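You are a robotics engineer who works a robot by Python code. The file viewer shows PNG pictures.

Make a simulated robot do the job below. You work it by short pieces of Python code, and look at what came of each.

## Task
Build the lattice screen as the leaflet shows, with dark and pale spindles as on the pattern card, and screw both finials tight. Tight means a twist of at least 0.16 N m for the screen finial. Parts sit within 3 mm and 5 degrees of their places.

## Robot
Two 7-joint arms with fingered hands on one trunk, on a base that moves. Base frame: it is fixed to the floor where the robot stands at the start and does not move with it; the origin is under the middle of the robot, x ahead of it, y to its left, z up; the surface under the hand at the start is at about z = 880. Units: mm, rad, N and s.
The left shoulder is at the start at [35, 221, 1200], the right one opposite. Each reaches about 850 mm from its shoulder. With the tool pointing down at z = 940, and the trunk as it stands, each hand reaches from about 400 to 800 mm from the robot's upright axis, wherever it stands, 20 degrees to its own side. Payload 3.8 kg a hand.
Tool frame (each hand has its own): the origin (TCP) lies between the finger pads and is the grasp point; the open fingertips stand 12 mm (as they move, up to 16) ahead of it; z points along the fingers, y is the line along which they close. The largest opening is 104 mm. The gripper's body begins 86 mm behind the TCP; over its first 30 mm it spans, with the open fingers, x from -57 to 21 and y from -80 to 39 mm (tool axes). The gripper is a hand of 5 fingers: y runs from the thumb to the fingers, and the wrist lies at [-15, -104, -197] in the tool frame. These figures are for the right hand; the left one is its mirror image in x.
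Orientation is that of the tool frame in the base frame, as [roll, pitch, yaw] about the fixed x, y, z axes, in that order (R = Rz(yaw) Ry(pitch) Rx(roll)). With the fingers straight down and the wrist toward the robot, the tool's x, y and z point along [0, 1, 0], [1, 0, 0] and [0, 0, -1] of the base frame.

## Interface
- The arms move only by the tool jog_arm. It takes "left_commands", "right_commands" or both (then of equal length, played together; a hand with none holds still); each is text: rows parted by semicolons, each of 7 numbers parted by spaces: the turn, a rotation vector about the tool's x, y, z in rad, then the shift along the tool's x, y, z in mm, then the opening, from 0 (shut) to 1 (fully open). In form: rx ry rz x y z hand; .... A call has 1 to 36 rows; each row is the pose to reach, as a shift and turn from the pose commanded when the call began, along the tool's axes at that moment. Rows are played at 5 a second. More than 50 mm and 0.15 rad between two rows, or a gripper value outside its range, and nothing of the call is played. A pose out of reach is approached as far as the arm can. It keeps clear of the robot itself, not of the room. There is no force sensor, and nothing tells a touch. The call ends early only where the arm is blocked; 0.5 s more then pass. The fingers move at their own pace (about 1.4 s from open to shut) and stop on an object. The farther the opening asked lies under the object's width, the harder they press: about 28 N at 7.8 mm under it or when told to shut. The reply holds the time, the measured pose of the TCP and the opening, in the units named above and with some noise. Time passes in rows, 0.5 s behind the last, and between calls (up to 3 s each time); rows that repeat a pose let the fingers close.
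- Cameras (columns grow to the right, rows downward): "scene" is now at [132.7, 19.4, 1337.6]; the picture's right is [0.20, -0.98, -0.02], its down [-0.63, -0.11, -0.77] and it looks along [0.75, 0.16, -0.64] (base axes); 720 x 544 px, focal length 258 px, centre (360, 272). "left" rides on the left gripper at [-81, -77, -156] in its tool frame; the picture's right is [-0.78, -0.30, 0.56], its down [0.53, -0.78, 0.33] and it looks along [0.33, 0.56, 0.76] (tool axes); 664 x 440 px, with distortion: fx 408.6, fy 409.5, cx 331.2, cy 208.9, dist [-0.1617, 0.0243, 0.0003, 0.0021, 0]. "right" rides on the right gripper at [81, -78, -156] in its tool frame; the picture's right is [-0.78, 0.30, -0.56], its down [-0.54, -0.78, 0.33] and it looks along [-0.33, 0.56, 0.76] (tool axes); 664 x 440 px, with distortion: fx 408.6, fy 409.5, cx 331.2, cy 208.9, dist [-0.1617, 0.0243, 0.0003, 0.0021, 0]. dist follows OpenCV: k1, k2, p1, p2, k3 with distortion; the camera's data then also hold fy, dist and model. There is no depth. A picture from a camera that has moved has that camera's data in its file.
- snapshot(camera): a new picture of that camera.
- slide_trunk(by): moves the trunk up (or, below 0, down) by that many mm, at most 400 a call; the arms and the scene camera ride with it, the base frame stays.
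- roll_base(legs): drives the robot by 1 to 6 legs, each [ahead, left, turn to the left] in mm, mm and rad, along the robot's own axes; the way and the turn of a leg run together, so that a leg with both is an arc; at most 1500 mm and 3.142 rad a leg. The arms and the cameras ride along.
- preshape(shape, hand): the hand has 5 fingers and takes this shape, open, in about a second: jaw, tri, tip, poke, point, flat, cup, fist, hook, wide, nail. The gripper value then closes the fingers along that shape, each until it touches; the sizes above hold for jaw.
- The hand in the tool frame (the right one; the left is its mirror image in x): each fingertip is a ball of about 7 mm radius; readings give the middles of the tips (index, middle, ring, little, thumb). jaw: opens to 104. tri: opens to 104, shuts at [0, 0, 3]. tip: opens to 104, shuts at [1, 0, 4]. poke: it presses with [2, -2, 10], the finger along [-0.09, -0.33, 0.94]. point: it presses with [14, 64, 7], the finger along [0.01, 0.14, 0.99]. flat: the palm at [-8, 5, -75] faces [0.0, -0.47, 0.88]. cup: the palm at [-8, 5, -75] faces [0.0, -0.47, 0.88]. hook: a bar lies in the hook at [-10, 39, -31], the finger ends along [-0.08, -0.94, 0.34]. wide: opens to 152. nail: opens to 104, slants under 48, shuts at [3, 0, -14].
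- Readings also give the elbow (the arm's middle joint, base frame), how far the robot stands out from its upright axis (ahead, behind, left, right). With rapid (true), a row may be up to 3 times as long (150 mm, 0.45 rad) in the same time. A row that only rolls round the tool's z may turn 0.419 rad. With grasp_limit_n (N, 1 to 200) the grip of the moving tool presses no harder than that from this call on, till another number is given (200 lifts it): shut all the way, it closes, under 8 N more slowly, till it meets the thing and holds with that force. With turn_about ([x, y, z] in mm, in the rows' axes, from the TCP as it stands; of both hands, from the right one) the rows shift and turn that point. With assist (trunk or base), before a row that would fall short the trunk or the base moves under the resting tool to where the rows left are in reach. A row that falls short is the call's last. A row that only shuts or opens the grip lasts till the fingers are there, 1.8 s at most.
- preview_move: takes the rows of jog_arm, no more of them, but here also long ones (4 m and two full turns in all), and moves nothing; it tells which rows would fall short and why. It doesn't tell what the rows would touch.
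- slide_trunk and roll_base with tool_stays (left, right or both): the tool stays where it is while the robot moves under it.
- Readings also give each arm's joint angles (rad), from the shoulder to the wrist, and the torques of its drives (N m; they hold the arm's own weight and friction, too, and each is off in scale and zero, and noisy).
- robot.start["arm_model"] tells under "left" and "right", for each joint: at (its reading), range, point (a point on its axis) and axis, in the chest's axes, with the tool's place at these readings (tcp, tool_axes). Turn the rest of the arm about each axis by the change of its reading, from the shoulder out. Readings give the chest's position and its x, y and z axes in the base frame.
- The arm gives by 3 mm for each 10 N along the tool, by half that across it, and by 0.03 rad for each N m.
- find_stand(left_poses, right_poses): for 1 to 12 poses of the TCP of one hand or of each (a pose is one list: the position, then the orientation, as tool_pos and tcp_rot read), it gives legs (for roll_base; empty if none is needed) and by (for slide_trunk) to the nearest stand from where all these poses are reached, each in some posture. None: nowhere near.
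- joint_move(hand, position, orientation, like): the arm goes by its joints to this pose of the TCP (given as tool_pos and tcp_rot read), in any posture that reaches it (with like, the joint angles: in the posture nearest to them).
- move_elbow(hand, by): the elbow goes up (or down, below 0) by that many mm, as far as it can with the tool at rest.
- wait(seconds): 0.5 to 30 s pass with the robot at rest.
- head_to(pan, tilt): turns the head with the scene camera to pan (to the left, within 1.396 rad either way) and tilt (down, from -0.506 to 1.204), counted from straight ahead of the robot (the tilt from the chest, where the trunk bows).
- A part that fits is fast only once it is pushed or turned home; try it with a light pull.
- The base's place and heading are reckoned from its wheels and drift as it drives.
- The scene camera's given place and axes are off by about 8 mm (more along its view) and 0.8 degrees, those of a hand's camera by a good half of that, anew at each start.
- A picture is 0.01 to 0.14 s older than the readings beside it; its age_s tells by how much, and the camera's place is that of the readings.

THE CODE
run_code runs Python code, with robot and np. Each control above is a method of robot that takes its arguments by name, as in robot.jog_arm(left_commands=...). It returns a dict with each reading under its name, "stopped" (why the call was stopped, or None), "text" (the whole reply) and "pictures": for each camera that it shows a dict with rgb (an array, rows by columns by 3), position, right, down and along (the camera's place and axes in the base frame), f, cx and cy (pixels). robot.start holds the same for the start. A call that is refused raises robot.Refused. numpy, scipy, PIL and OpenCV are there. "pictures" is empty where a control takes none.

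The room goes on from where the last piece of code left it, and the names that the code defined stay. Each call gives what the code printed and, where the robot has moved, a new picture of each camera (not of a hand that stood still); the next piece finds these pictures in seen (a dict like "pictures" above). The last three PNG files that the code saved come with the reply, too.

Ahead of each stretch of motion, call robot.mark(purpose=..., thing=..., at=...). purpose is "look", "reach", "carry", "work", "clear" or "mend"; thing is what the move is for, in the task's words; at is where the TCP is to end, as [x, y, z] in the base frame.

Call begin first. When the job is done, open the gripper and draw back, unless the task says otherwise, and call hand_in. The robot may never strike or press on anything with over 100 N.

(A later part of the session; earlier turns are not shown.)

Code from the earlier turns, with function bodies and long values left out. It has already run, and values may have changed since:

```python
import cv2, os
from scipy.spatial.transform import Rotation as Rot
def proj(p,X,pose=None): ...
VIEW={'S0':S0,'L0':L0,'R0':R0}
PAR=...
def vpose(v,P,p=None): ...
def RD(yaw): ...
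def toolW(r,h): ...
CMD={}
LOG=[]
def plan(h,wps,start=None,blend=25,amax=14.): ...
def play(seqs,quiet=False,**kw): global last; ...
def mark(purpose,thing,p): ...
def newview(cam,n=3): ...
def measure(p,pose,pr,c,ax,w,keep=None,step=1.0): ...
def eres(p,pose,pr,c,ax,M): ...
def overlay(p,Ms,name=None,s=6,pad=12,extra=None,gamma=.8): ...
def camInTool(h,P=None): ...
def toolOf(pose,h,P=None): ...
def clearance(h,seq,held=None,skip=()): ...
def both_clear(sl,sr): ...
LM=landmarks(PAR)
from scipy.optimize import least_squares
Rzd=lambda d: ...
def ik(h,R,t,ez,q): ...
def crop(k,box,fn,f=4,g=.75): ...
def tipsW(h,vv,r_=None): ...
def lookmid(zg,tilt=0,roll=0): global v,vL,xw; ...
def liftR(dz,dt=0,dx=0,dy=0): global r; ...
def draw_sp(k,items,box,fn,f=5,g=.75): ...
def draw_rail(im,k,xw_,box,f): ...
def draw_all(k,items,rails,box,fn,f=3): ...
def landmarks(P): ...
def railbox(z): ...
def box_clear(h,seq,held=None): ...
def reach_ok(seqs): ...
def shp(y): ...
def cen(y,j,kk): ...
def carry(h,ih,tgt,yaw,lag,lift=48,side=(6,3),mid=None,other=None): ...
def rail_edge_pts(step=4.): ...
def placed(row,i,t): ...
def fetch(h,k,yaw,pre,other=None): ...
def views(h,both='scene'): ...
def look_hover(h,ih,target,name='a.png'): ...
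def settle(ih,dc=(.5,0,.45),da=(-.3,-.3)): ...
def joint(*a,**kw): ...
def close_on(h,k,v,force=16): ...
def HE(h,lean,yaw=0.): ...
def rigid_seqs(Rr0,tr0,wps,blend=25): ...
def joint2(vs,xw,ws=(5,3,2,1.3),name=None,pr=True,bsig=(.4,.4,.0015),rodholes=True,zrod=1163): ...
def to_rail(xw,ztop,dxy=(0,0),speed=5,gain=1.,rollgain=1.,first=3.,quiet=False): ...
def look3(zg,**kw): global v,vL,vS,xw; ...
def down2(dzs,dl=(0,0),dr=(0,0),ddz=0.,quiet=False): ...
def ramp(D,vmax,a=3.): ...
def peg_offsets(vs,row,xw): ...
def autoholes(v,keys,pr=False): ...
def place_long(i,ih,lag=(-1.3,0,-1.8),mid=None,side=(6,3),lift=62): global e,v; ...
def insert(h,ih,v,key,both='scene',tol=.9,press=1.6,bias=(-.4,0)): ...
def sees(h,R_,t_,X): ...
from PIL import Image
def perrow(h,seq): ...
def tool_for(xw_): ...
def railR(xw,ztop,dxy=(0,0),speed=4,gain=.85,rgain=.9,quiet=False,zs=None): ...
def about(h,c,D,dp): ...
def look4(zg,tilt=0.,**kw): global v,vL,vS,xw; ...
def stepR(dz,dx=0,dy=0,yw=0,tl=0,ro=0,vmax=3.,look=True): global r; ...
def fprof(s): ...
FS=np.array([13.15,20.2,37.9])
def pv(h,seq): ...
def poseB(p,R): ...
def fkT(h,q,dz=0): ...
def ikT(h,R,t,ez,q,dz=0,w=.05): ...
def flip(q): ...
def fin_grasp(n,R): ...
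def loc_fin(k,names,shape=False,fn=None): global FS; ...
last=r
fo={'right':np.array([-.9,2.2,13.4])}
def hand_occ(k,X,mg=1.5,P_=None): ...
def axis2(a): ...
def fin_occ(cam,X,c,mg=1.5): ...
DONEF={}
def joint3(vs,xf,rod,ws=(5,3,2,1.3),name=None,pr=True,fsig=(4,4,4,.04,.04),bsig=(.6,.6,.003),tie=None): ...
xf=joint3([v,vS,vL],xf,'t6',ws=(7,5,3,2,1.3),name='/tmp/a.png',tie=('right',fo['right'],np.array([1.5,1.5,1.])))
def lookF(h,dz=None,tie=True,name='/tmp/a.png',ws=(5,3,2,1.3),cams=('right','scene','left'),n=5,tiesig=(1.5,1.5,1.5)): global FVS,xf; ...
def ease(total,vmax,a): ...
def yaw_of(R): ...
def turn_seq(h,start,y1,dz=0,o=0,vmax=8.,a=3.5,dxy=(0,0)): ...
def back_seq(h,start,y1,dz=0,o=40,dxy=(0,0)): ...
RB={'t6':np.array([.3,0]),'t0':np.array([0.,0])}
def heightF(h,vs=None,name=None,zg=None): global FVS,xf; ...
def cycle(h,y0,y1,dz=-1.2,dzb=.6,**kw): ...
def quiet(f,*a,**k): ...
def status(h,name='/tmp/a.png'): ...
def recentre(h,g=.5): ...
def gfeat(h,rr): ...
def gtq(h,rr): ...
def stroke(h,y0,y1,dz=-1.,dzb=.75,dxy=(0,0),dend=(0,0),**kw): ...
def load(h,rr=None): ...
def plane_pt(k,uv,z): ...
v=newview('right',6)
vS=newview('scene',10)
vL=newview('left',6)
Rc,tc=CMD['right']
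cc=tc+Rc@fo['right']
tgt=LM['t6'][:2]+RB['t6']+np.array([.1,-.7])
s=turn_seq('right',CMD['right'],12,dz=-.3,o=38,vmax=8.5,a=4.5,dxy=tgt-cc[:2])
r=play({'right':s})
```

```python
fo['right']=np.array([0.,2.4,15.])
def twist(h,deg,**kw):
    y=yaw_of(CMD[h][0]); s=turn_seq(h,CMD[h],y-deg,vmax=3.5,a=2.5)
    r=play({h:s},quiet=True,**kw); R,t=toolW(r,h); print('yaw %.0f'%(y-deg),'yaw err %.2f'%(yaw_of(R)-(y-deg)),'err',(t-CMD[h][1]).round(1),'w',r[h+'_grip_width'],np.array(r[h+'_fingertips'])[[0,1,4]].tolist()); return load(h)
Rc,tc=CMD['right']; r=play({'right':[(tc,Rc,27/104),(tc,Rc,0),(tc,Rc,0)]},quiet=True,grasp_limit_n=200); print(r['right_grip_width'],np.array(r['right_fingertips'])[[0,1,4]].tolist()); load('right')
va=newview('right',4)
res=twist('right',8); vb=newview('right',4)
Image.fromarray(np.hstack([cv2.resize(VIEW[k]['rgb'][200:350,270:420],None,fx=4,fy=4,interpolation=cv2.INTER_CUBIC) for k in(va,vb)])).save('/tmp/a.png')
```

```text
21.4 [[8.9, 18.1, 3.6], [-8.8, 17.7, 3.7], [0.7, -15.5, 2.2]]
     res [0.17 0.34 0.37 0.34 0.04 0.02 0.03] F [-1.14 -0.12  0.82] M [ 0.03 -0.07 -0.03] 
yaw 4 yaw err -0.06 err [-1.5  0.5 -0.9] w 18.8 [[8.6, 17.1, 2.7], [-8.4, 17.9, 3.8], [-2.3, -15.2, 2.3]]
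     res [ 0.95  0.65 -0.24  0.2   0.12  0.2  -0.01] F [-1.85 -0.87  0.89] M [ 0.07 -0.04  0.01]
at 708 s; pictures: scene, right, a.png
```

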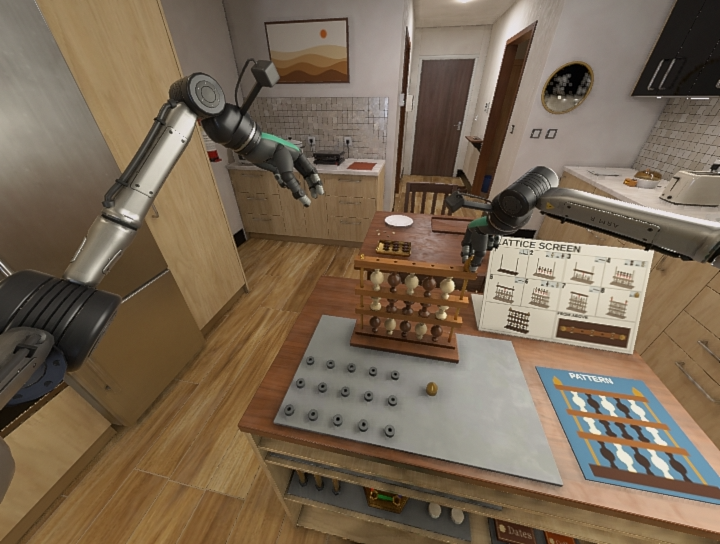

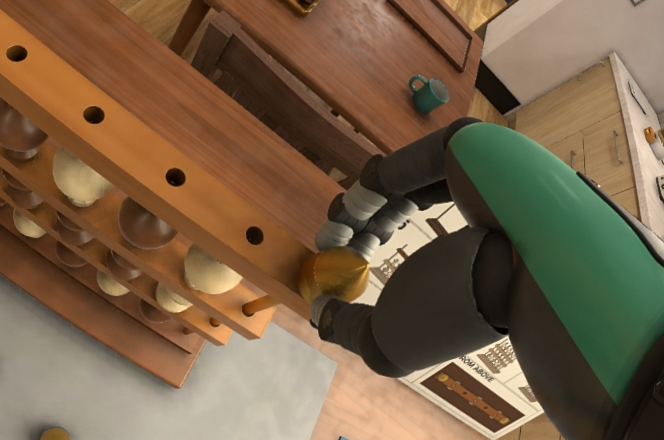

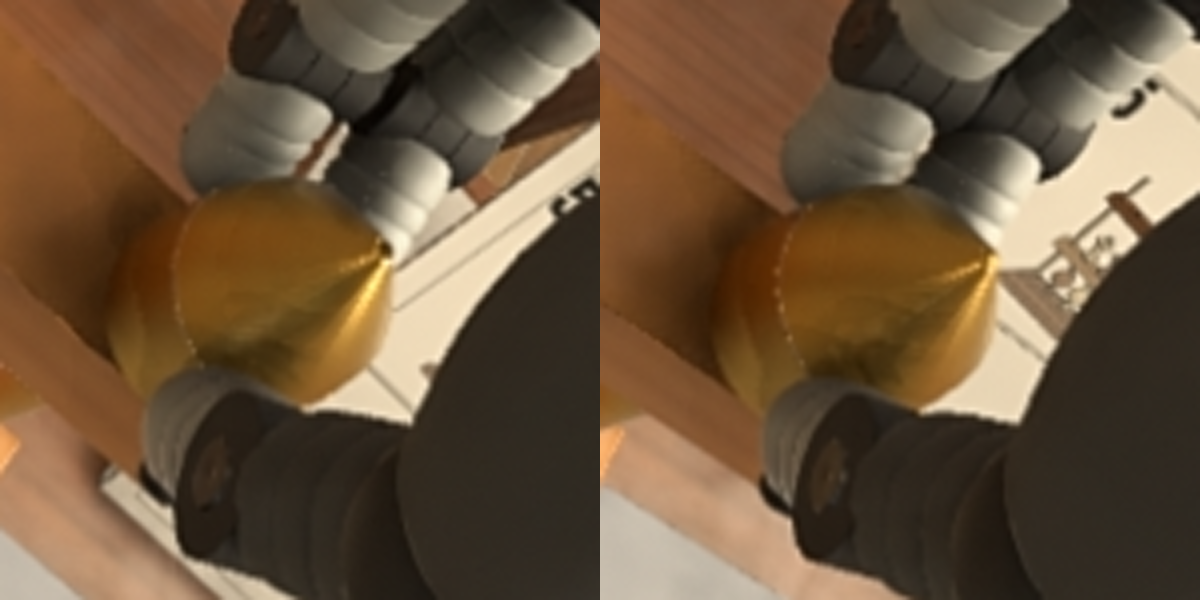

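```python
res=twist('right',12); vc=newview('right',4)
res=twist('right',12) if abs(res[6])<.12 else res; vd=newview('right',4)
Image.fromarray(np.hstack([cv2.resize(VIEW[k]['rgb'][200:350,270:420],None,fx=4,fy=4,interpolation=cv2.INTER_CUBIC) for k in(vc,vd)])).save('/tmp/a.png')
```

```text
yaw -8 yaw err 0.13 err [-1.8  0.6 -1.3] w 17.7 [[8.6, 17.1, 2.7], [-12.1, 17.3, 3.9], [-3.9, -13.8, 2.2]]
     res [ 1.27  1.    0.4  -0.4  -0.19  0.25  0.08] F [-1.1  -1.44  2.09] M [ 0.05 -0.03 -0.12] 
yaw -20 yaw err 0.84 err [-1.6  0.  -1.4] w 17.3 [[9.7, 17.0, 3.2], [-10.5, 16.4, 3.2], [-3.9, -13.8, 2.2]]
     res [ 2.01  0.35  0.85 -0.8  -0.23  0.06  0.24] F [ 0.11 -0.64  2.92] M [ 0.09  0.05 -0.22]
at 711 s; pictures: scene, right, a.png
```

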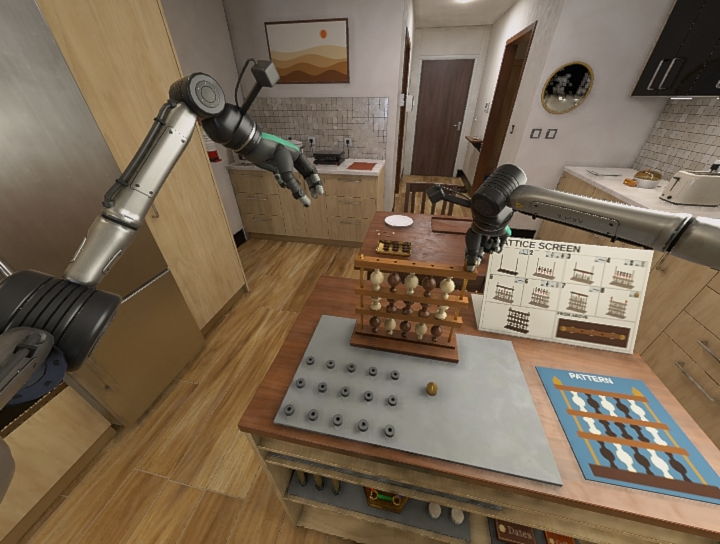

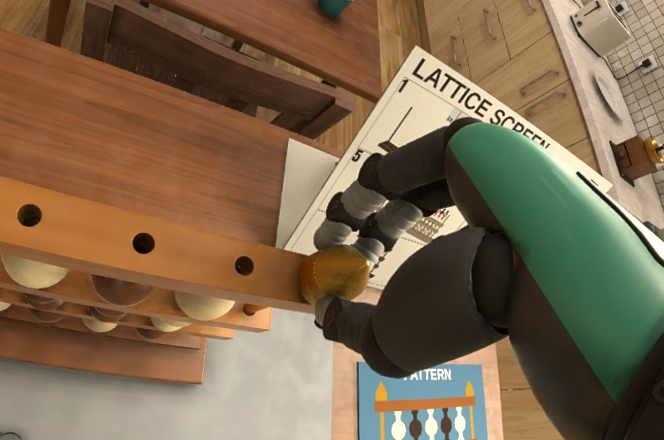

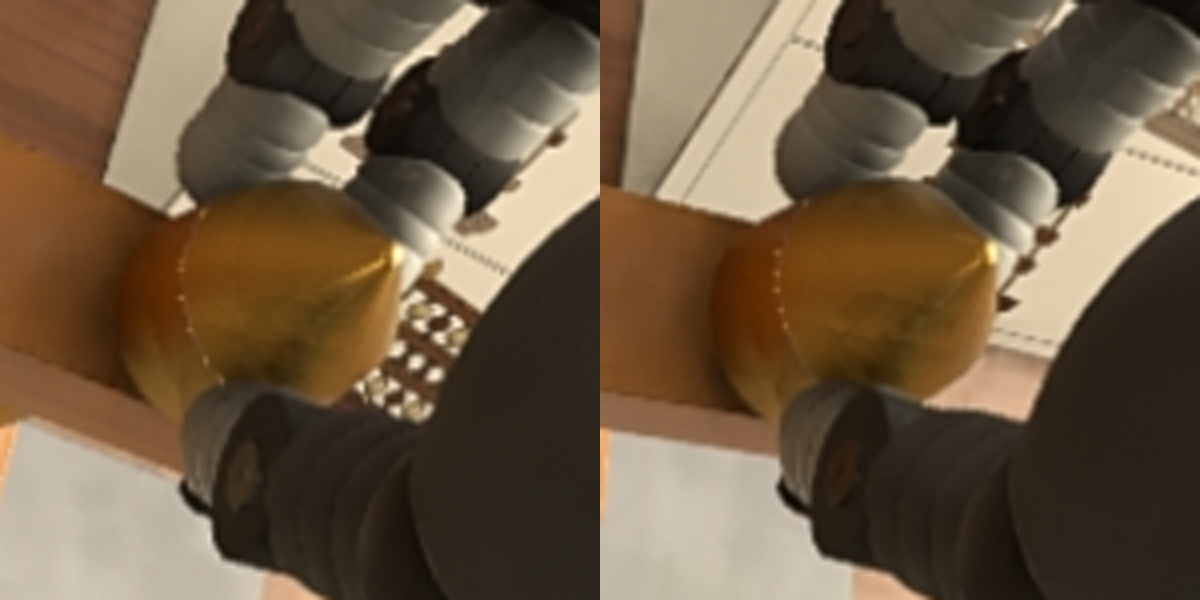

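```python
res=twist('right',7); ve=newview('right',4)
Image.fromarray(np.hstack([cv2.resize(VIEW[k]['rgb'][200:350,270:420],None,fx=4,fy=4,interpolation=cv2.INTER_CUBIC) for k in(vd,ve)])).save('/tmp/a.png')
```

```text
yaw -27 yaw err 0.28 err [-1.1 -3.3 -0.9] w 17.5 [[10.1, 19.8, 2.9], [-10.9, 13.6, 2.1], [-0.2, -13.6, 2.3]]
     res [ 3.21 -3.53  2.2   0.05 -0.04 -0.69  0.37] F [1.31 4.27 4.53] M [-0.15  0.09 -0.36]
at 712 s; pictures: scene, right, a.png
```

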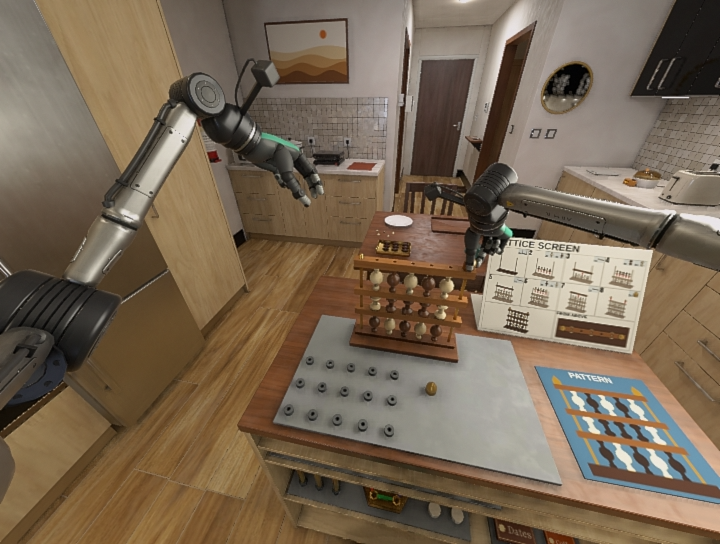

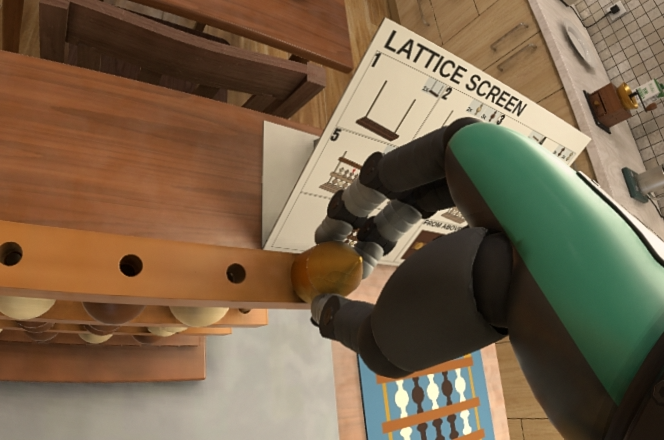

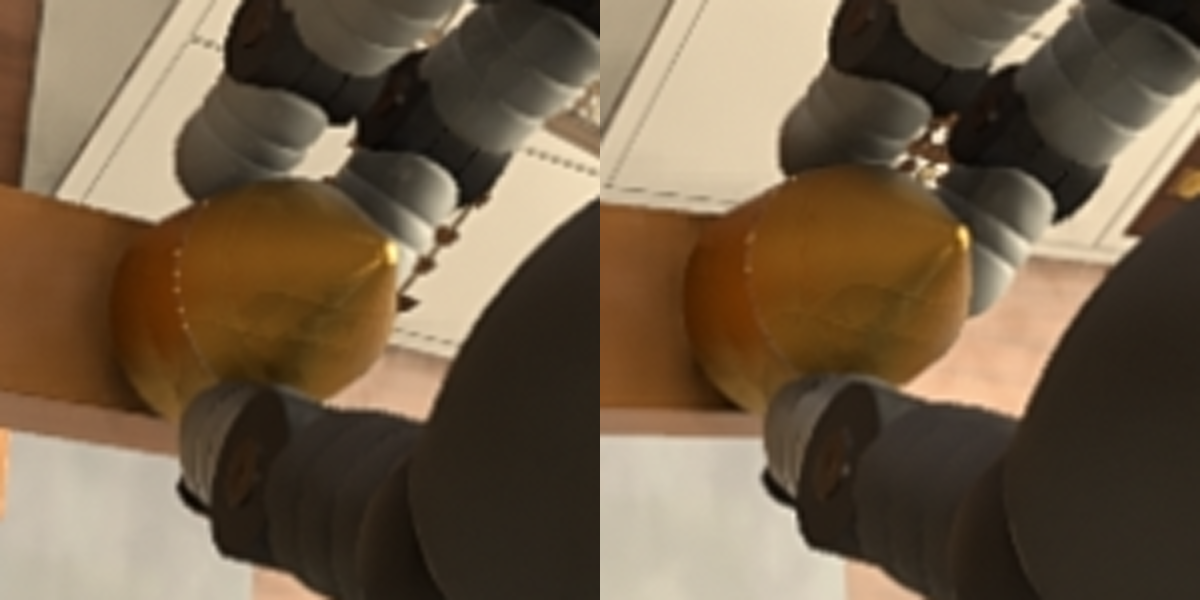

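```python
Rc,tc=CMD['right']
RPARK=np.array([585,-205,1325.]); RHP=HE('right',30,0)
Rm,tm=camInTool('right'); P_=(RHP@Rm,RHP@tm+RPARK); print('left rod top in right cam',proj(VIEW[v],LM['t0']+[0,0,20],P_),proj(VIEW[v],LM['t6'],P_),P_[1])
relR=[(tc,Rc,o/104) for o in (26,33,42)]
sR=plan('right',[(tc+[0,0,52],Rc,46,22),(RPARK,RHP,46,40)],start=(Rc,tc,42/104),blend=20); print(len(sR),[round(p[2]) for p,R,o in sR]); print(reach_ok({'right':relR+sR}))
FOFF=np.array([0.5,2.2,14.3]); RgL=RD(-12); pF=fin_grasp('F1',RgL)
wps=[(np.r_[520,120,1200.],HE('left',14,-5),46,46),(np.r_[490,-50,1040.],RgL,48,46),(pF+[0,0,70],RgL,48,44),(pF+[0,0,27],RgL,48,20)]
sL=plan('left',wps,blend=30); print(len(sL),perrow('left',sL)); box_clear('left',sL); clearance('left',sL); both_clear(sL,[sR[-1]])
print(reach_ok({'left':sL+[(pF,RgL,.4)]}))
```

```text
left rod top in right cam [[ 21.04 163.21]] [[258.51 261.83]] [ 505.61 -211.44 1495.67]
11 [1195, 1214, 1233, 1246, 1260, 1274, 1288, 1302, 1314, 1322, 1325]
True
16 [164, 145, 118, 94, 83, 82, 86, 98, 113, 134, 118, 108, 102, 100, 100, 100]
rails clear 73.2
clear [((2, 2), 78.6), ((2, 3), 78.8), ((0, 5), 80.1), ('b0', 80.8)]
hands apart [365. 348. 323. 296. 276. 259. 231. 203. 184. 176. 168. 164. 163. 169. 177. 182.]
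True
at 712 s; pictures: scene
```

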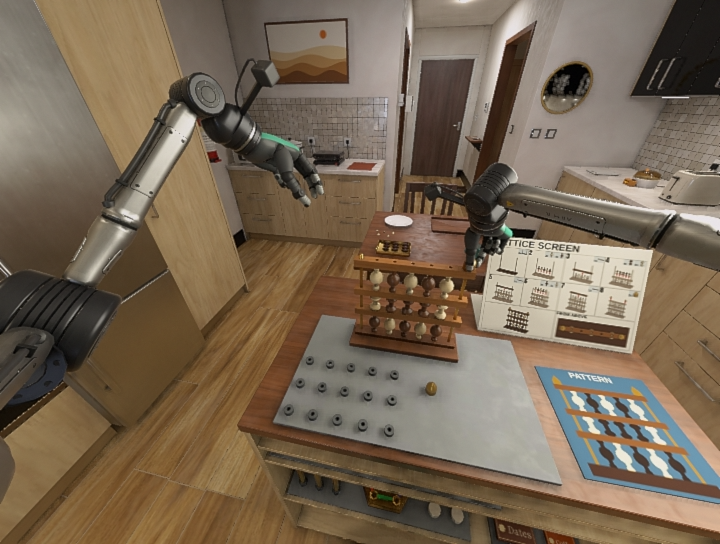

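```python
mark('clear','first finial',RPARK); r=play({'right':relR+sR})
DONEF['R']=np.r_[LM['t6'][:2],1169.5]
vR=newview('right',6); vS=newview('scene',8); crop(vR,(0,120,330,400),'/tmp/a.png',3)
mark('reach','second finial',pF); r=play({'left':sL})
v=newview('left',4); R_,t_,cF=loc_fin(v,['F1'],fn='/tmp/b.png')
```

```text
right at [ 584.32 -205.34 1323.7 ] err [-0.68 -0.34 -1.3 ] rot [ 0.14 -0.08 -0.01] w 44.7 q [ 1.68  0.96 -1.34  1.48 -1.48  1.09 -2.44]
left at [495.55 -83.32 929.9 ] err [-1.29  0.11 -0.96] rot [-0.01 -0.03 -0.16] w 47.2 q [ 0.8   0.16 -1.26  1.36  0.26 -1.15  1.01]
shape [13.3  19.89 37.85] off [-0.44 -0.06] dv [ 0.02 -0.03  0.01] [-1.24 -0.92 -0.61] 
 tool-cmd [-2.64  0.61 -0.17] [-0.09 -0.14 -0.11] finial in tool [ 0.35  4.37 41.14]
at 720 s; pictures: scene, right, left, a.png, b.png
```

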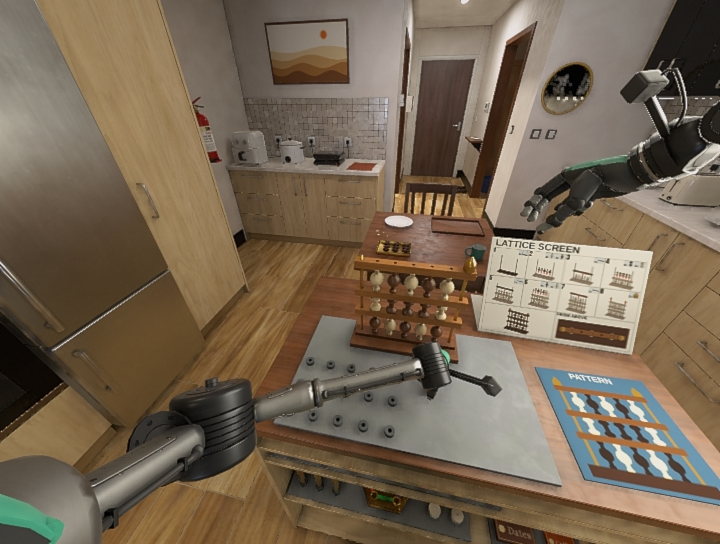

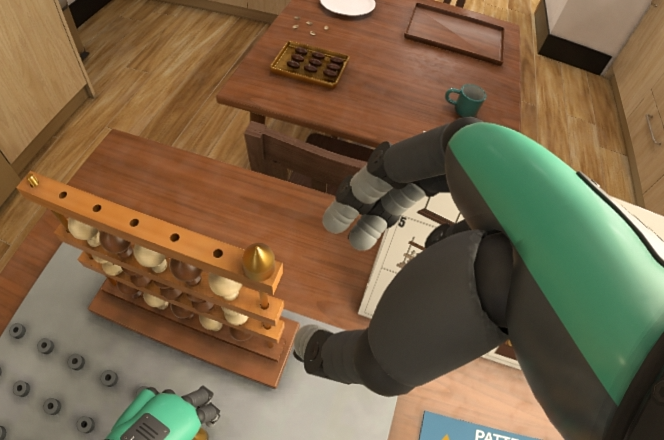

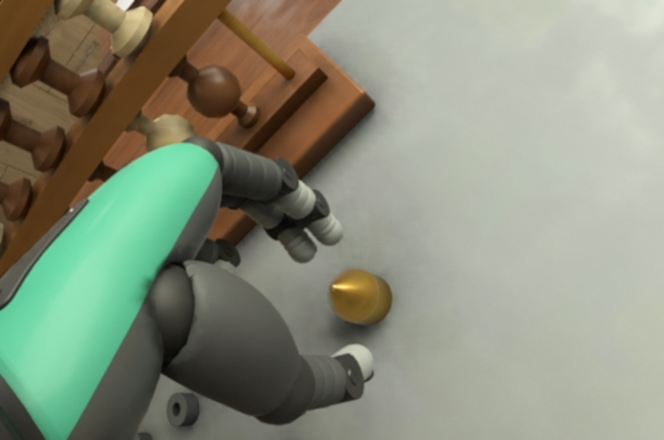

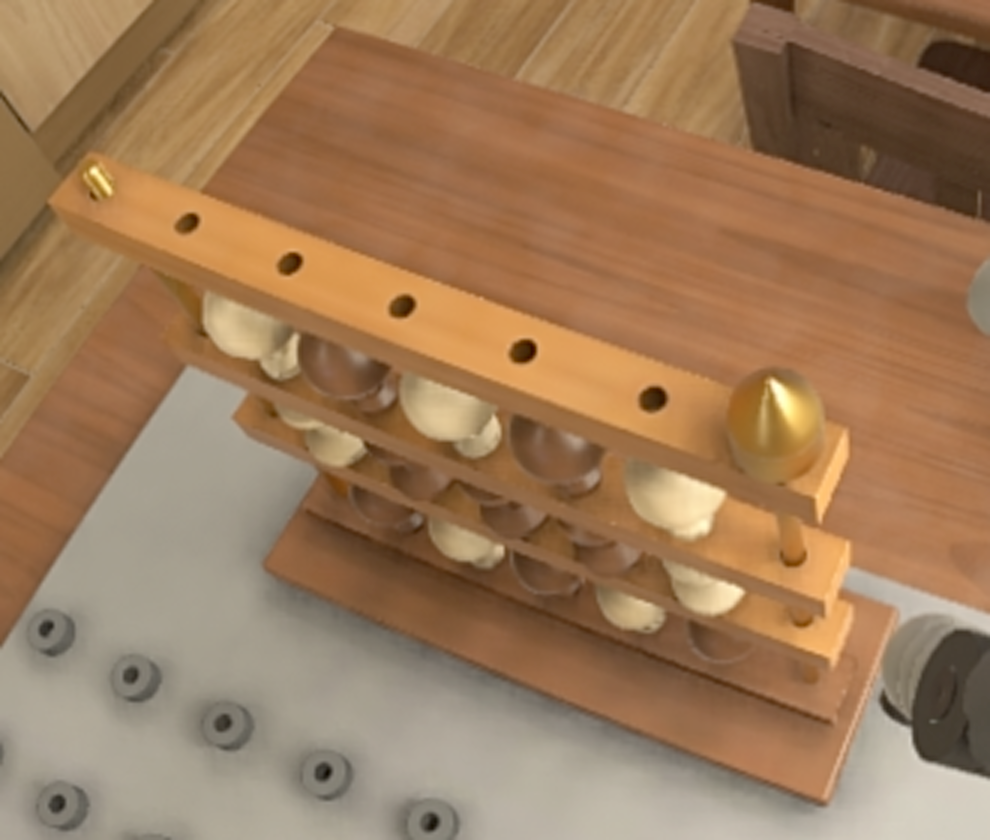

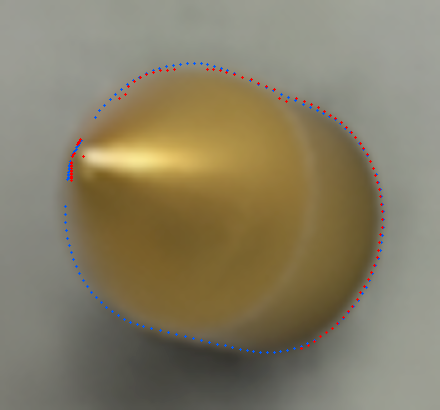

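```python
Rc,tc=CMD['left']; d=R_@(R_.T@(cF-t_)-FOFF); pg=tc+d*np.array([.8,.8,1])+[0,0,.6]; Rg=Rc
seq=[(tc+(pg-tc)*np.array([min(1,u*2),min(1,u*2),u]),Rg,o/104) for u,o in((.3,46),(.68,43),(.93,39),(1,34),(1,29))]+[(pg,Rg,0)]
r=play({'left':seq},grasp_limit_n=18)
v=newview('left',5); print(np.array(r['left_fingertips'])[[0,1,4]])
R_,t_,cF=loc_fin(v,['F1'],fn='/tmp/a.png')
```

```text
left at [496.06 -82.02 902.9 ] err [-2.52  1.93 -1.73] rot [-0.12 -0.01 -0.16] w 26.0 q [ 0.79  0.14 -1.29  1.28  0.24 -1.08  1.03]
[[ -8.8  19.8   4.2]
 [  9.6  17.9   5.1]
 [ -0.5 -21.    1.8]]
shape [13.3  19.89 37.85] off [-1.19  0.23] dv [ 0.07 -0.04  0.01] [-1.21 -1.97  0.47] 
 tool-cmd [-0.16  0.39  0.63] [-0.   -0.24 -0.11] finial in tool [ 0.26 -0.63 15.69]
at 722 s; pictures: scene, left, a.png
```

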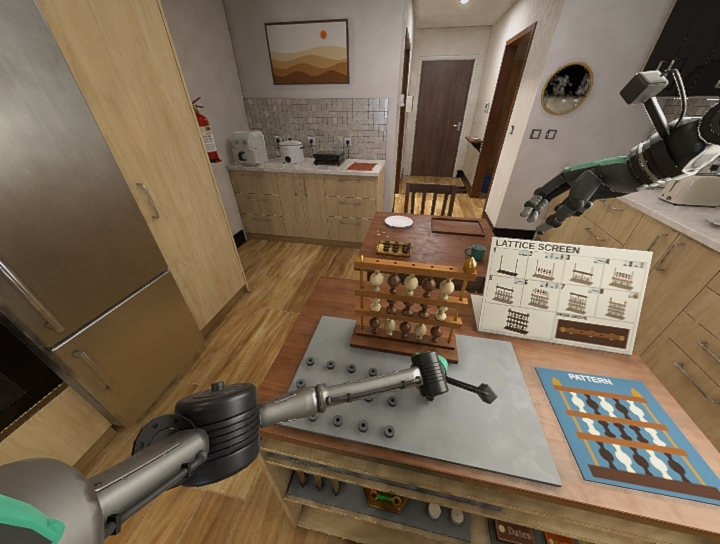

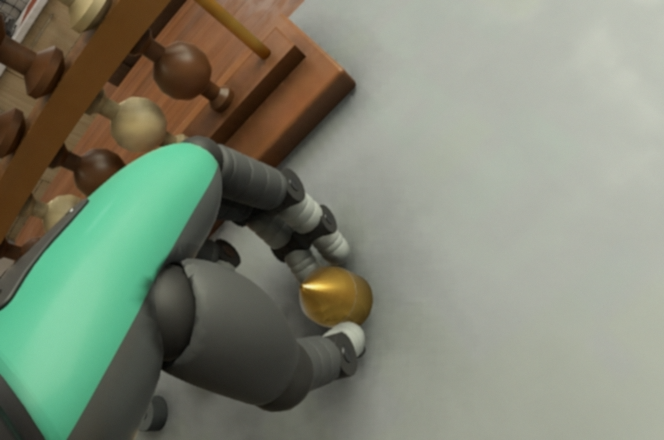

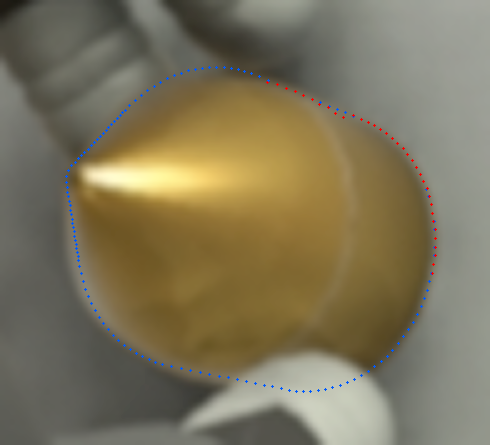

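```python
crop(v,(270,220,400,380),'/tmp/a.png',6)
out=[]
for c,rr in LOG:
    w=rr['left_grip_width']
    if 15<w<34 and rr['left_shape']=='tri': out.append((round(rr['clock']),w,np.array(rr['left_fingertips'])[[0,1,4],1].tolist()))
print(out[::3])
```

```text
[(10, 28.1, [22.3, 22.1, -18.3]), (15, 26.9, [21.4, 22.1, -18.3]), (25, 23.7, [19.4, 20.4, -22.0]), (36, 26.2, [19.4, 20.6, -21.2]), (45, 26.8, [20.0, 19.4, -20.0]), (157, 18.2, [16.7, 17.4, -16.1]), (162, 16.8, [15.7, 15.9, -16.1]), (165, 17.8, [16.6, 17.9, -15.9]), (173, 17.2, [17.1, 17.9, -15.9]), (176, 16.9, [16.3, 16.8, -16.5]), (180, 17.1, [16.4, 16.4, -16.4]), (188, 17.4, [17.0, 17.1, -14.8]), (195, 18.5, [16.1, 16.6, -16.5]), (221, 18.8, [12.0, 19.6, -8.6]), (377, 22.1, [17.2, 19.5, -18.2]), (383, 21.6, [18.6, 18.3, -18.1]), (394, 22.4, [17.2, 17.8, -17.9]), (398, 21.9, [17.3, 18.4, -17.9]), (412, 25.5, [20.7, 19.9, -16.2]), (415, 23.8, [20.9, 19.7, -16.5]), (426, 24.6, [18.6, 19.1, -18.6]), (448, 21.9, [17.9, 18.2, -15.2]), (452, 21.5, [17.9, 18.2, -13.8]), (459, 20.8, [18.8, 18.5, -15.4]), (465, 20.2, [18.8, 18.5, -13.9]), (474, 29.0, [22.6, 20.4, -18.7]), (488, 28.8, [21.8, 21.9, -18.3]), (493, 27.9, [21.6, 21.9, -19.3]), (506, 26.5, [21.7, 21.5, -19.0]), (519, 28.1, [20.5, 21.3, -20.0]), (722, 26.0, [19.8, 17.9, -21.0])]
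at 722 s; pictures: a.png
```

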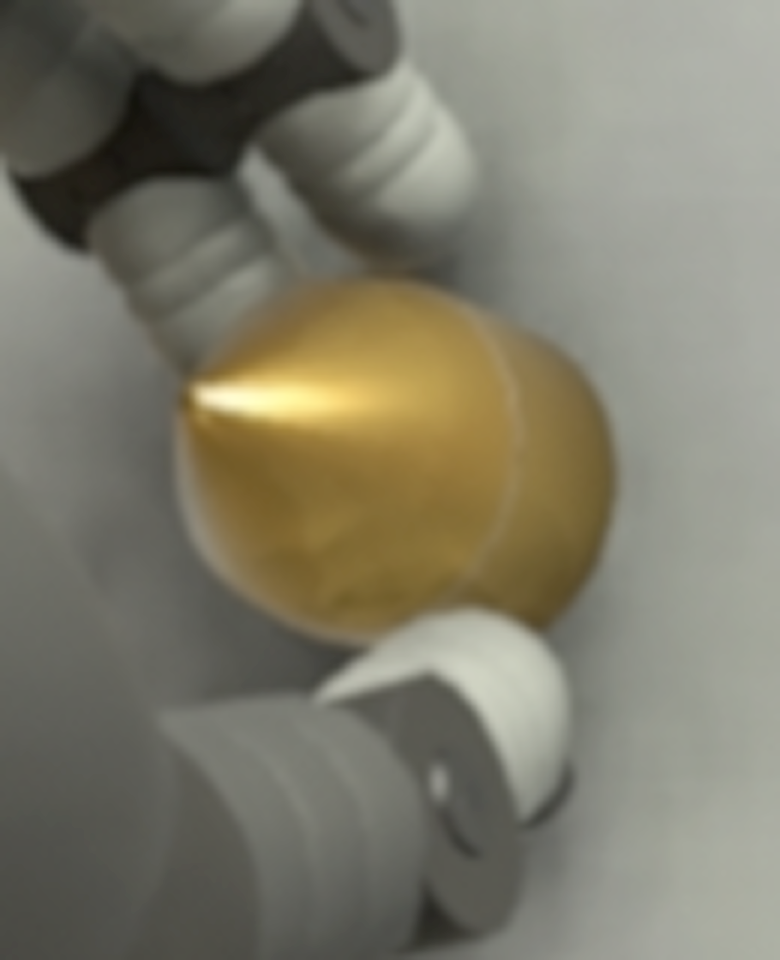

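```python
v2=newview('left',5)
Image.fromarray(np.hstack([cv2.resize(VIEW[k]['rgb'][220:380,270:400],None,fx=5,fy=5,interpolation=cv2.INTER_CUBIC) for k in(v,v2)])).save('/tmp/a.png'); print(last['text'][:700])
```

```text
clock: 721.7
left_tool_pos: [594.5, -41.9, 902.9]
left_tcp_rot: [3.141, 0.002, 1.725]
left_grip_width: 26.0
left_shape: tri
left_fingertips: [[-8.8, 19.8, 4.2], [9.6, 17.9, 5.1], [25.1, -7.4, -55.4], [35.8, -7.9, -61.7], [-0.5, -21.0, 1.8]]
left_joint angles: [0.789, 0.136, -1.292, 1.279, 0.243, -1.08, 1.033]
left_joint torques: [13.68, -3.4, 5.65, 3.97, -0.41, 0.35, -0.09]
left_elbow: [226.5, 152.1, 1153.7]
right_tool_pos: [721.3, -125.0, 1324.1]
right_tcp_rot: [-3.141, -0.526, 1.937]
right_grip_width: 44.7
right_shape: tri
right_fingertips: [[9.6, 30.0, 4.7], [-9.4, 30.5, 4.3], [-25.0, -7.0, -56.4], [-35.9, -7.6, -62.0], [-0.1, -31.6, 2.9]]
right_joint angles: [1.681, 0.963, -1.342, 1.484,
at 722 s; pictures: a.png
```

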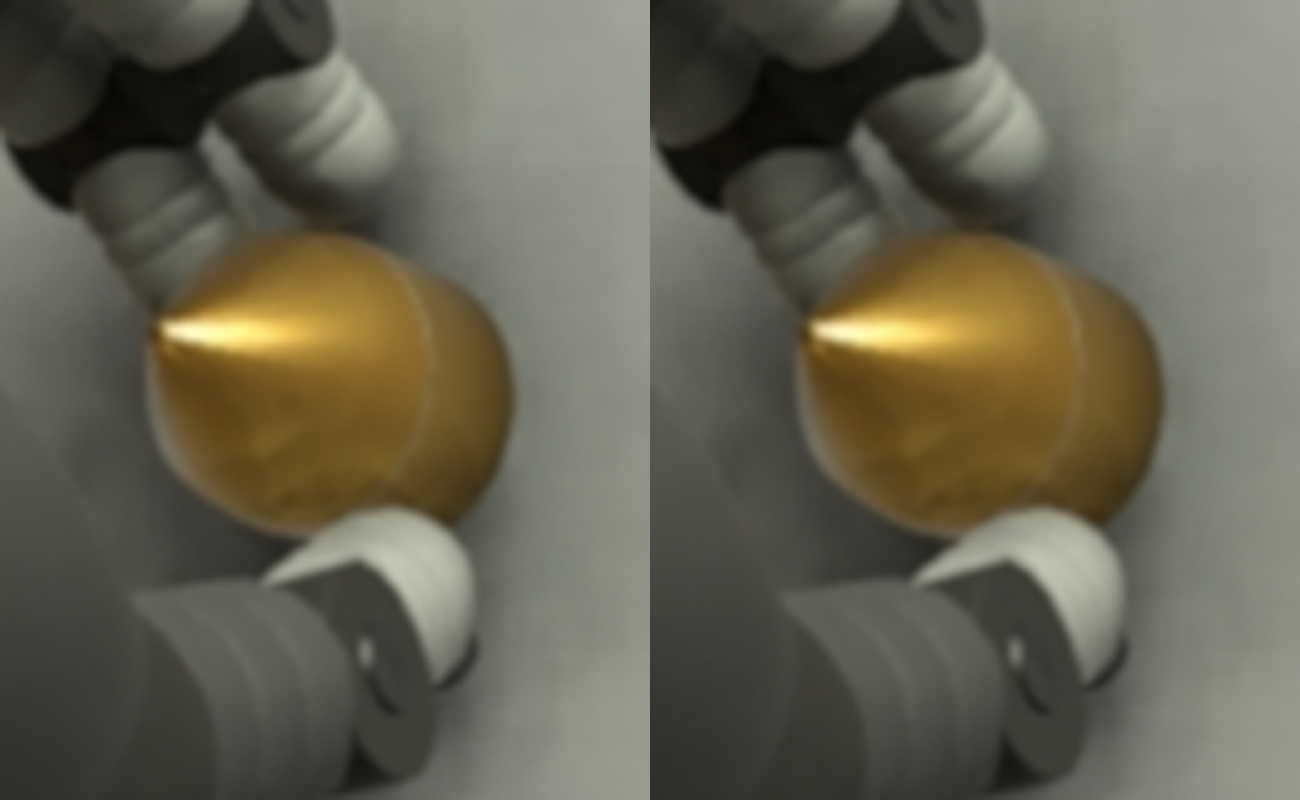

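```python
mark('carry','second finial',np.r_[LM['t0'][:2],1196.])
Rc,tc=CMD['left']
r=play({'left':[(tc,Rc,0),(tc+[0,0,3],Rc,0),(tc+[0,0,7],Rc,0),(tc+[0,0,11],Rc,0)]},grasp_limit_n=26)
v2=newview('left',5); print(np.array(r['left_fingertips'])[[0,1,4]])
Image.fromarray(np.hstack([cv2.resize(VIEW[k]['rgb'][220:380,270:400],None,fx=5,fy=5,interpolation=cv2.INTER_CUBIC) for k in(v,v2)])).save('/tmp/a.png')
```

```text
left at [496.81 -81.45 914.3 ] err [-1.76  2.5  -1.33] rot [-0.01 -0.03 -0.16] w 19.3 q [ 0.8   0.15 -1.28  1.31  0.25 -1.11  1.02]
[[ -9.9  16.4   4. ]
 [  8.   16.2   3.2]
 [ -0.3 -17.1   2.3]]
at 723 s; pictures: scene, left, a.png
```

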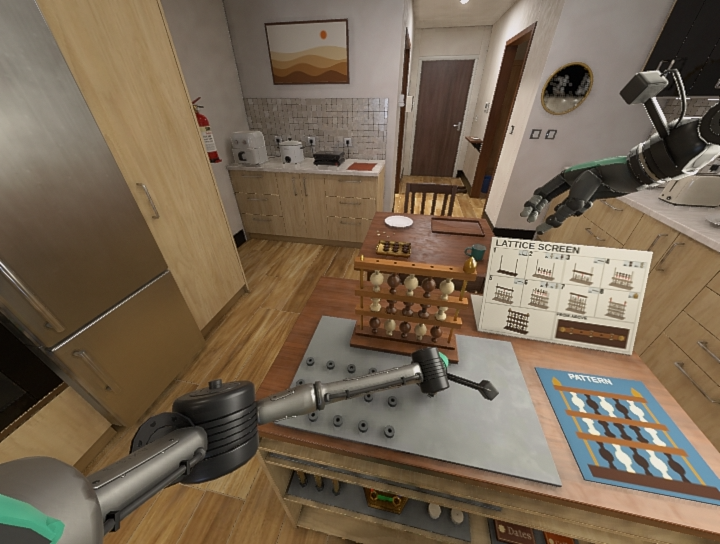

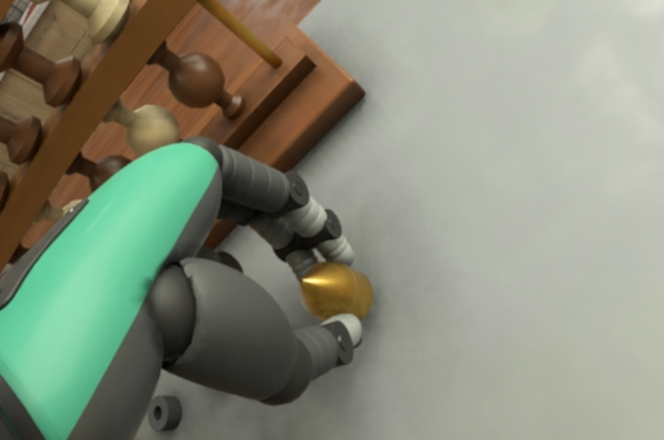

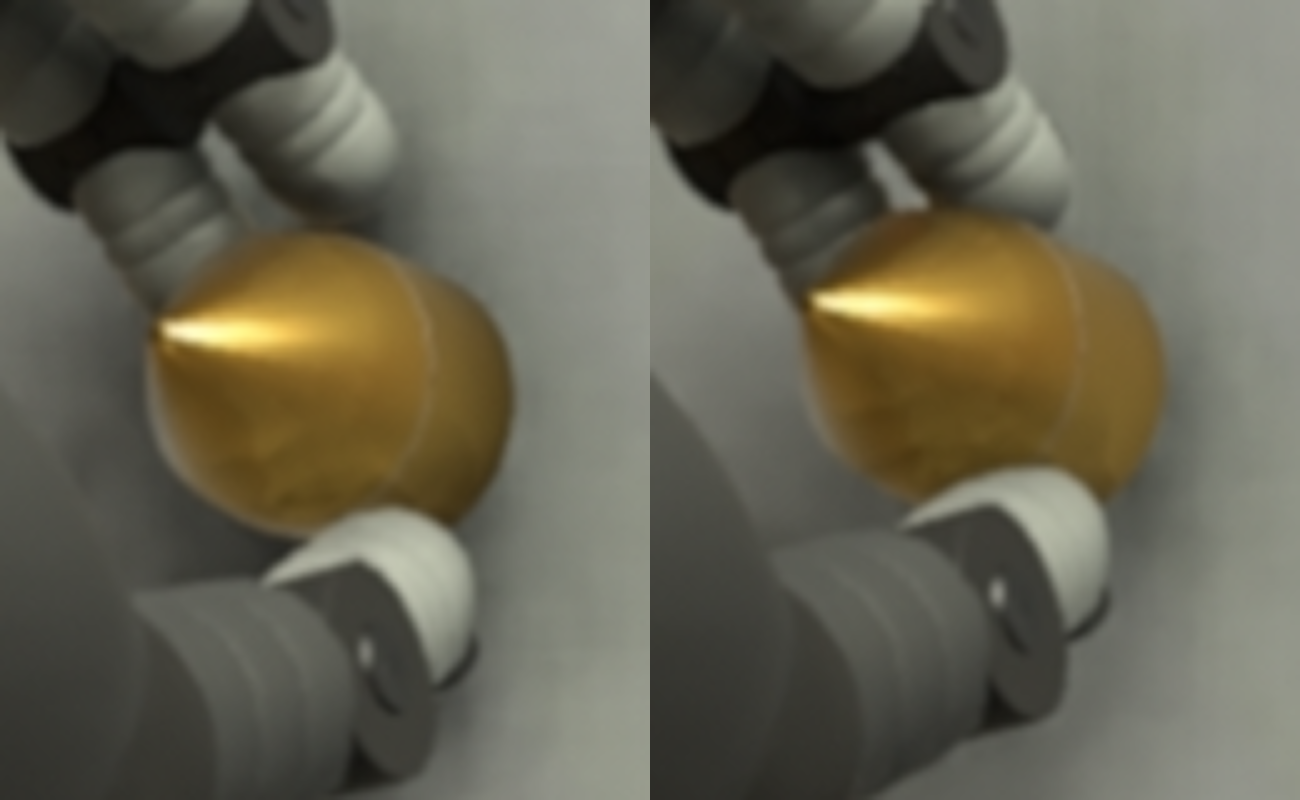

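```python
def inhandF(k,h,g,zsig=.8):
    p=VIEW[k]; PAR['v'+k]=np.zeros(6); P_=vpose(k,PAR); R_,t_=toolOf(P_,h); x=np.r_[g,0,0]
    for w in (6,3.5,2,1.5):
        cw=lambda x:t_+R_@x[:3]; aw=lambda x:R_@Rot.from_rotvec([x[3],x[4],0]).apply([0,0,-1.])
        M=measure(p,P_,fprof(FS),cw(x),aw(x),w,lambda X,uv,z:~hand_occ(k,X,1.5,P_),.8); sc=.4*max(1,w/2)
        f=lambda x:np.r_[(lambda e:np.sign(e)*np.sqrt(np.log1p((e/sc)**2))*.5)(eres(p,P_,fprof(FS),cw(x),aw(x),M)),(x[:3]-g)/[3,3,zsig],x[3:]/.04]
        x=least_squares(f,x,x_scale='jac').x
    print('in hand',x[:3],np.degrees(x[3:])); overlay(p,[M],'/tmp/b.png',6); return x
x=inhandF(v2,'left',np.array([0,.5,15.])); fo['left']=x[:3].copy()
Rh=RD(62); ph=LM['t0']+[0,0,8]-Rh@fo['left']+[1.3,0,.8]
wps=[(CMD['left'][1]+[-2,4,50],RD(-10),0,30),(np.r_[520,70,1130.],RD(25),0,44),(np.r_[565,112,1215.],RD(48),0,40),(ph+[-22,0,12],Rh,0,32),(ph,Rh,0,12)]
seq=plan('left',wps,blend=30); print(len(seq),perrow('left',seq)); box_clear('left',seq); clearance('left',seq); both_clear(seq,[(RPARK,RHP,.44)])
assert reach_ok({'left':seq})
r=play({'left':seq}); lookF('left',cams=('left','scene','right'),ws=(7,5,3,2,1.3))
```

```text
in hand [-0.56  1.3  15.79] [-1.82 -0.09]
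17 [105, 106, 109, 119, 135, 119, 105, 89, 72, 63, 59, 47, 33, 25, 22, 19, 18]
rails clear 26.6
clear [('b0', 18.4), ((2, 1), 42.0), ((2, 2), 69.5), ((2, 3), 73.4)]
hands apart [185. 174. 169. 177. 157. 142. 134. 135. 134. 140. 154. 158. 163. 171. 175. 177. 178.]
left at [ 645.24  120.79 1205.6 ] err [-1.72 -0.7  -0.37] rot [-0.02  0.01 -0.08] w 18.7 q [ 1.51  0.05 -1.18  0.72  0.57 -1.82  1.56]
base [645.42  -5.61] -90.67 rail3 off [-0.4  -0.28]
   L198 edges [(3, 34), (2, 10)] rods [] holes [1, 2] fin [108] dv [-0.05 -0.06 -0.02] [-0.16  0.12  0.2 ]
   S100 edges [(3, 206), (2, 144)] rods [('0', 107), ('6', 117)] holes [] fin [45] dv [ 0.01  0.02 -0.01] [ 0.18 -0.01  0.16]
   R180 edges [(3, 191), (2, 151)] rods [('0', 33), ('6', 32)] holes [1, 2, 3, 4, 5] fin [25] dv [0.01 0.05 0.03] [-0.16  0.06 -0.15]
finial bottom - rod top [ 0.45 -0.66  8.51] over rail 20.69 tilt [0.66 0.62] sd [0.45 0.48 0.38] [0.49 0.58]
   in tool [-0.47  1.62 15.21] tool-cmd [-0.76 -1.05 -0.87] [-0.01  0.03 -0.05]
   tips [[-9.9, 16.4, 4.0], [10.3, 15.8, 1.9], [1.1, -16.1, 1.6]] tq [19.03, 0.38, 3.95, 1.59, -0.72, -0.09, -0.05]
at 727 s; pictures: scene, left, b.png, a.png
```

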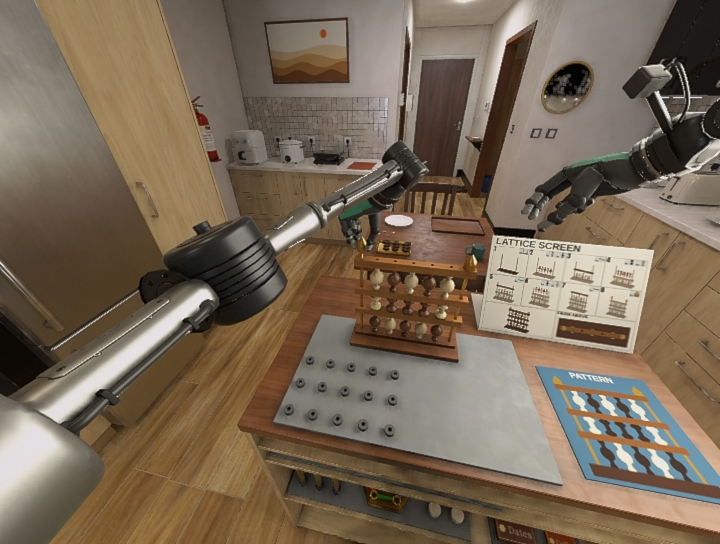

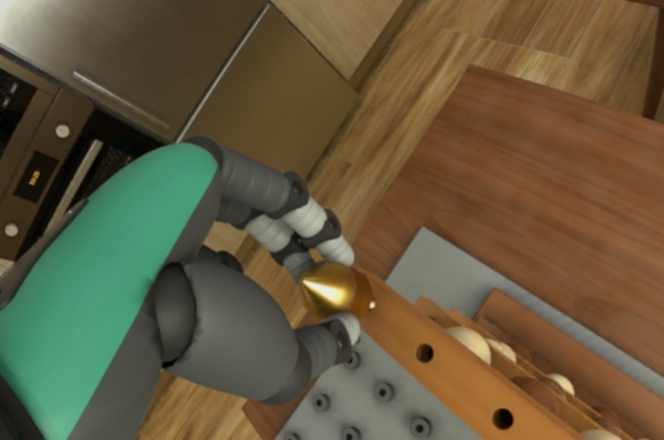

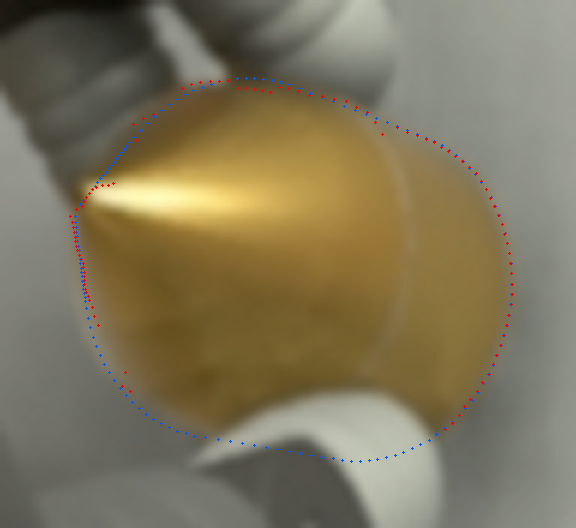

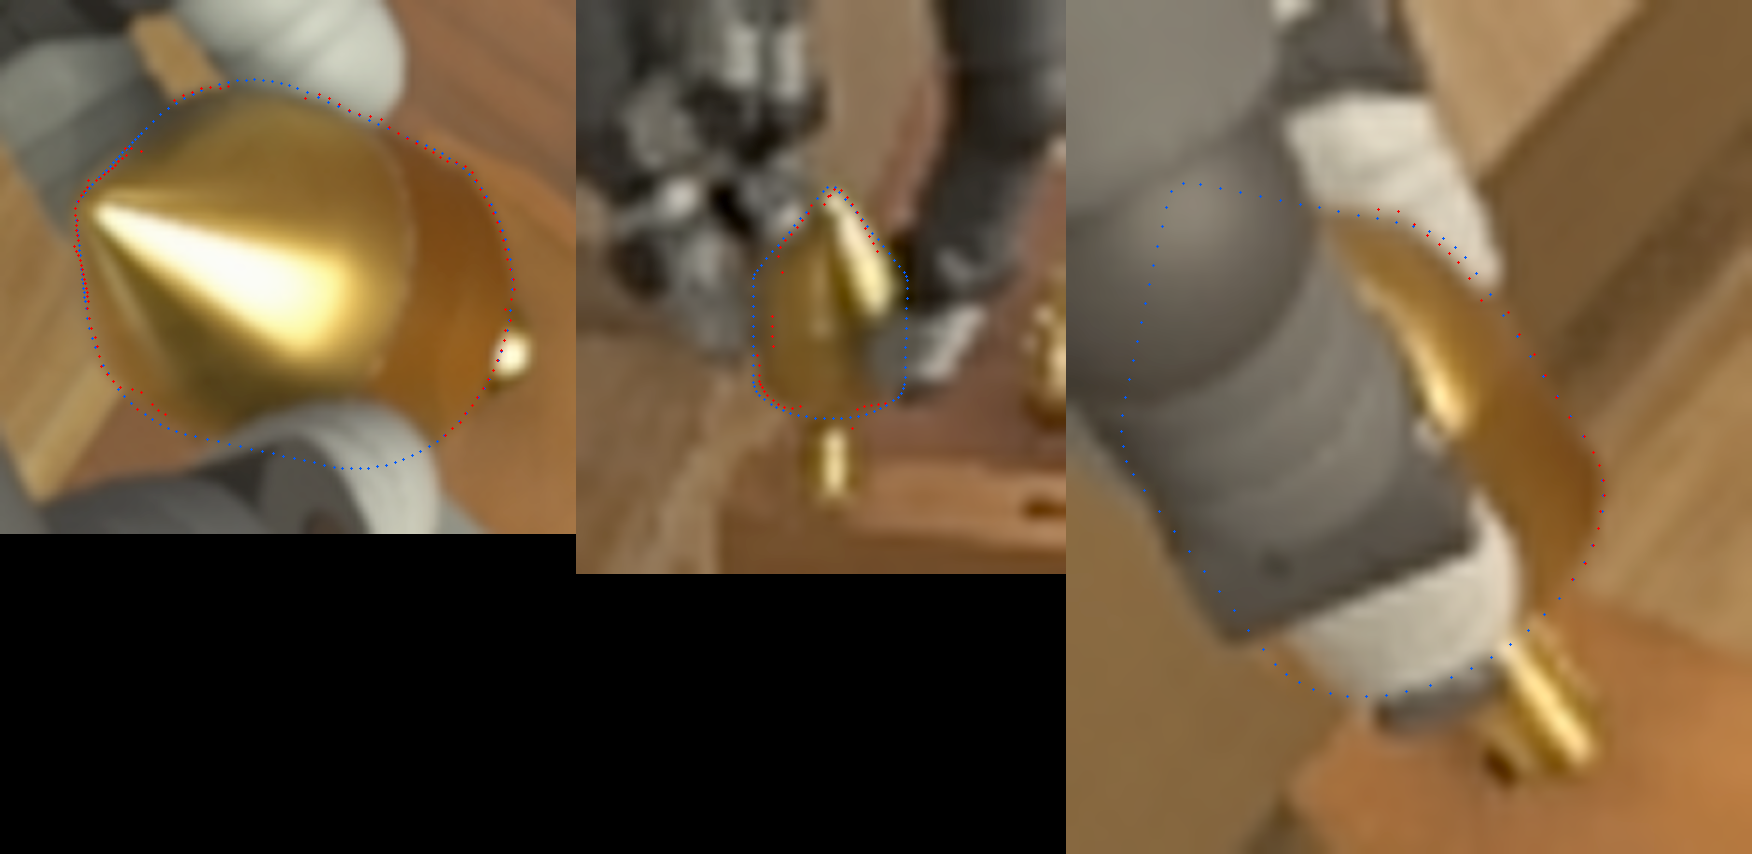

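```python
fo['left']=np.array([-.45,1.6,15.2]); mark('work','second finial',LM['t0']+[0,0,4])
Rc,tc=CMD['left']; d=-(xf[:2]-LM['t0'][:2])*.75; load('left')
r=play({'left':[(tc+np.r_[d*min(1,(i+1)/2),-z],Rc,0) for i,z in enumerate((2,5,7.5,9.3,11))]},grasp_limit_n=20); load('left'); lookF('left',cams=('left','scene','right'))
```

```text
res [-0.14  0.39 -0.34  0.13 -0.21 -0.09  0.04] F [-0.28  0.34 -0.12] M [ 0.13 -0.11  0.03] 
left at [ 644.22  122.04 1194.6 ] err [-2.41  0.05 -0.37] rot [-0.07 -0.09 -0.08] w 19.4 q [ 1.49  0.06 -1.18  0.74  0.57 -1.81  1.57]
     res [ 0.3  -0.73 -0.05  0.04 -0.07 -0.08 -0.  ] F [-0.41 -0.47  0.5 ] M [ 0.12 -0.02  0.04] 
base [645.27  -5.55] -90.68 rail3 off [-0.42 -0.32]
   L199 edges [(3, 33), (2, 9)] rods [] holes [1] fin [100] dv [0.01 0.01 0.04] [ 0.14 -0.68  0.04]
   S101 edges [(3, 195), (2, 146)] rods [('0', 108), ('6', 116)] holes [] fin [49] dv [0.   0.02 0.  ] [ 0.17 -0.02  0.1 ]
   R181 edges [(3, 185), (2, 148)] rods [('0', 34), ('6', 30)] holes [1, 2, 3, 4, 5] fin [23] dv [ 0.03 -0.01 -0.06] [ 0.03  0.23 -0.68]
finial bottom - rod top [ 0.46 -0.28 -1.37] over rail 10.81 tilt [0.94 1.28] sd [0.46 0.51 0.41] [0.71 0.71]
   in tool [-1.32  1.09 15.06] tool-cmd [-1.08 -0.26  0.09] [ 0.05 -0.1   0.01]
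   tips [[-8.9, 17.8, 4.3], [8.0, 15.7, 2.7], [-1.4, -17.4, 1.5]] tq [19.46, -0.8, 4.35, 1.54, -0.58, -0.09, -0.09]
at 728 s; pictures: scene, left, a.png
```

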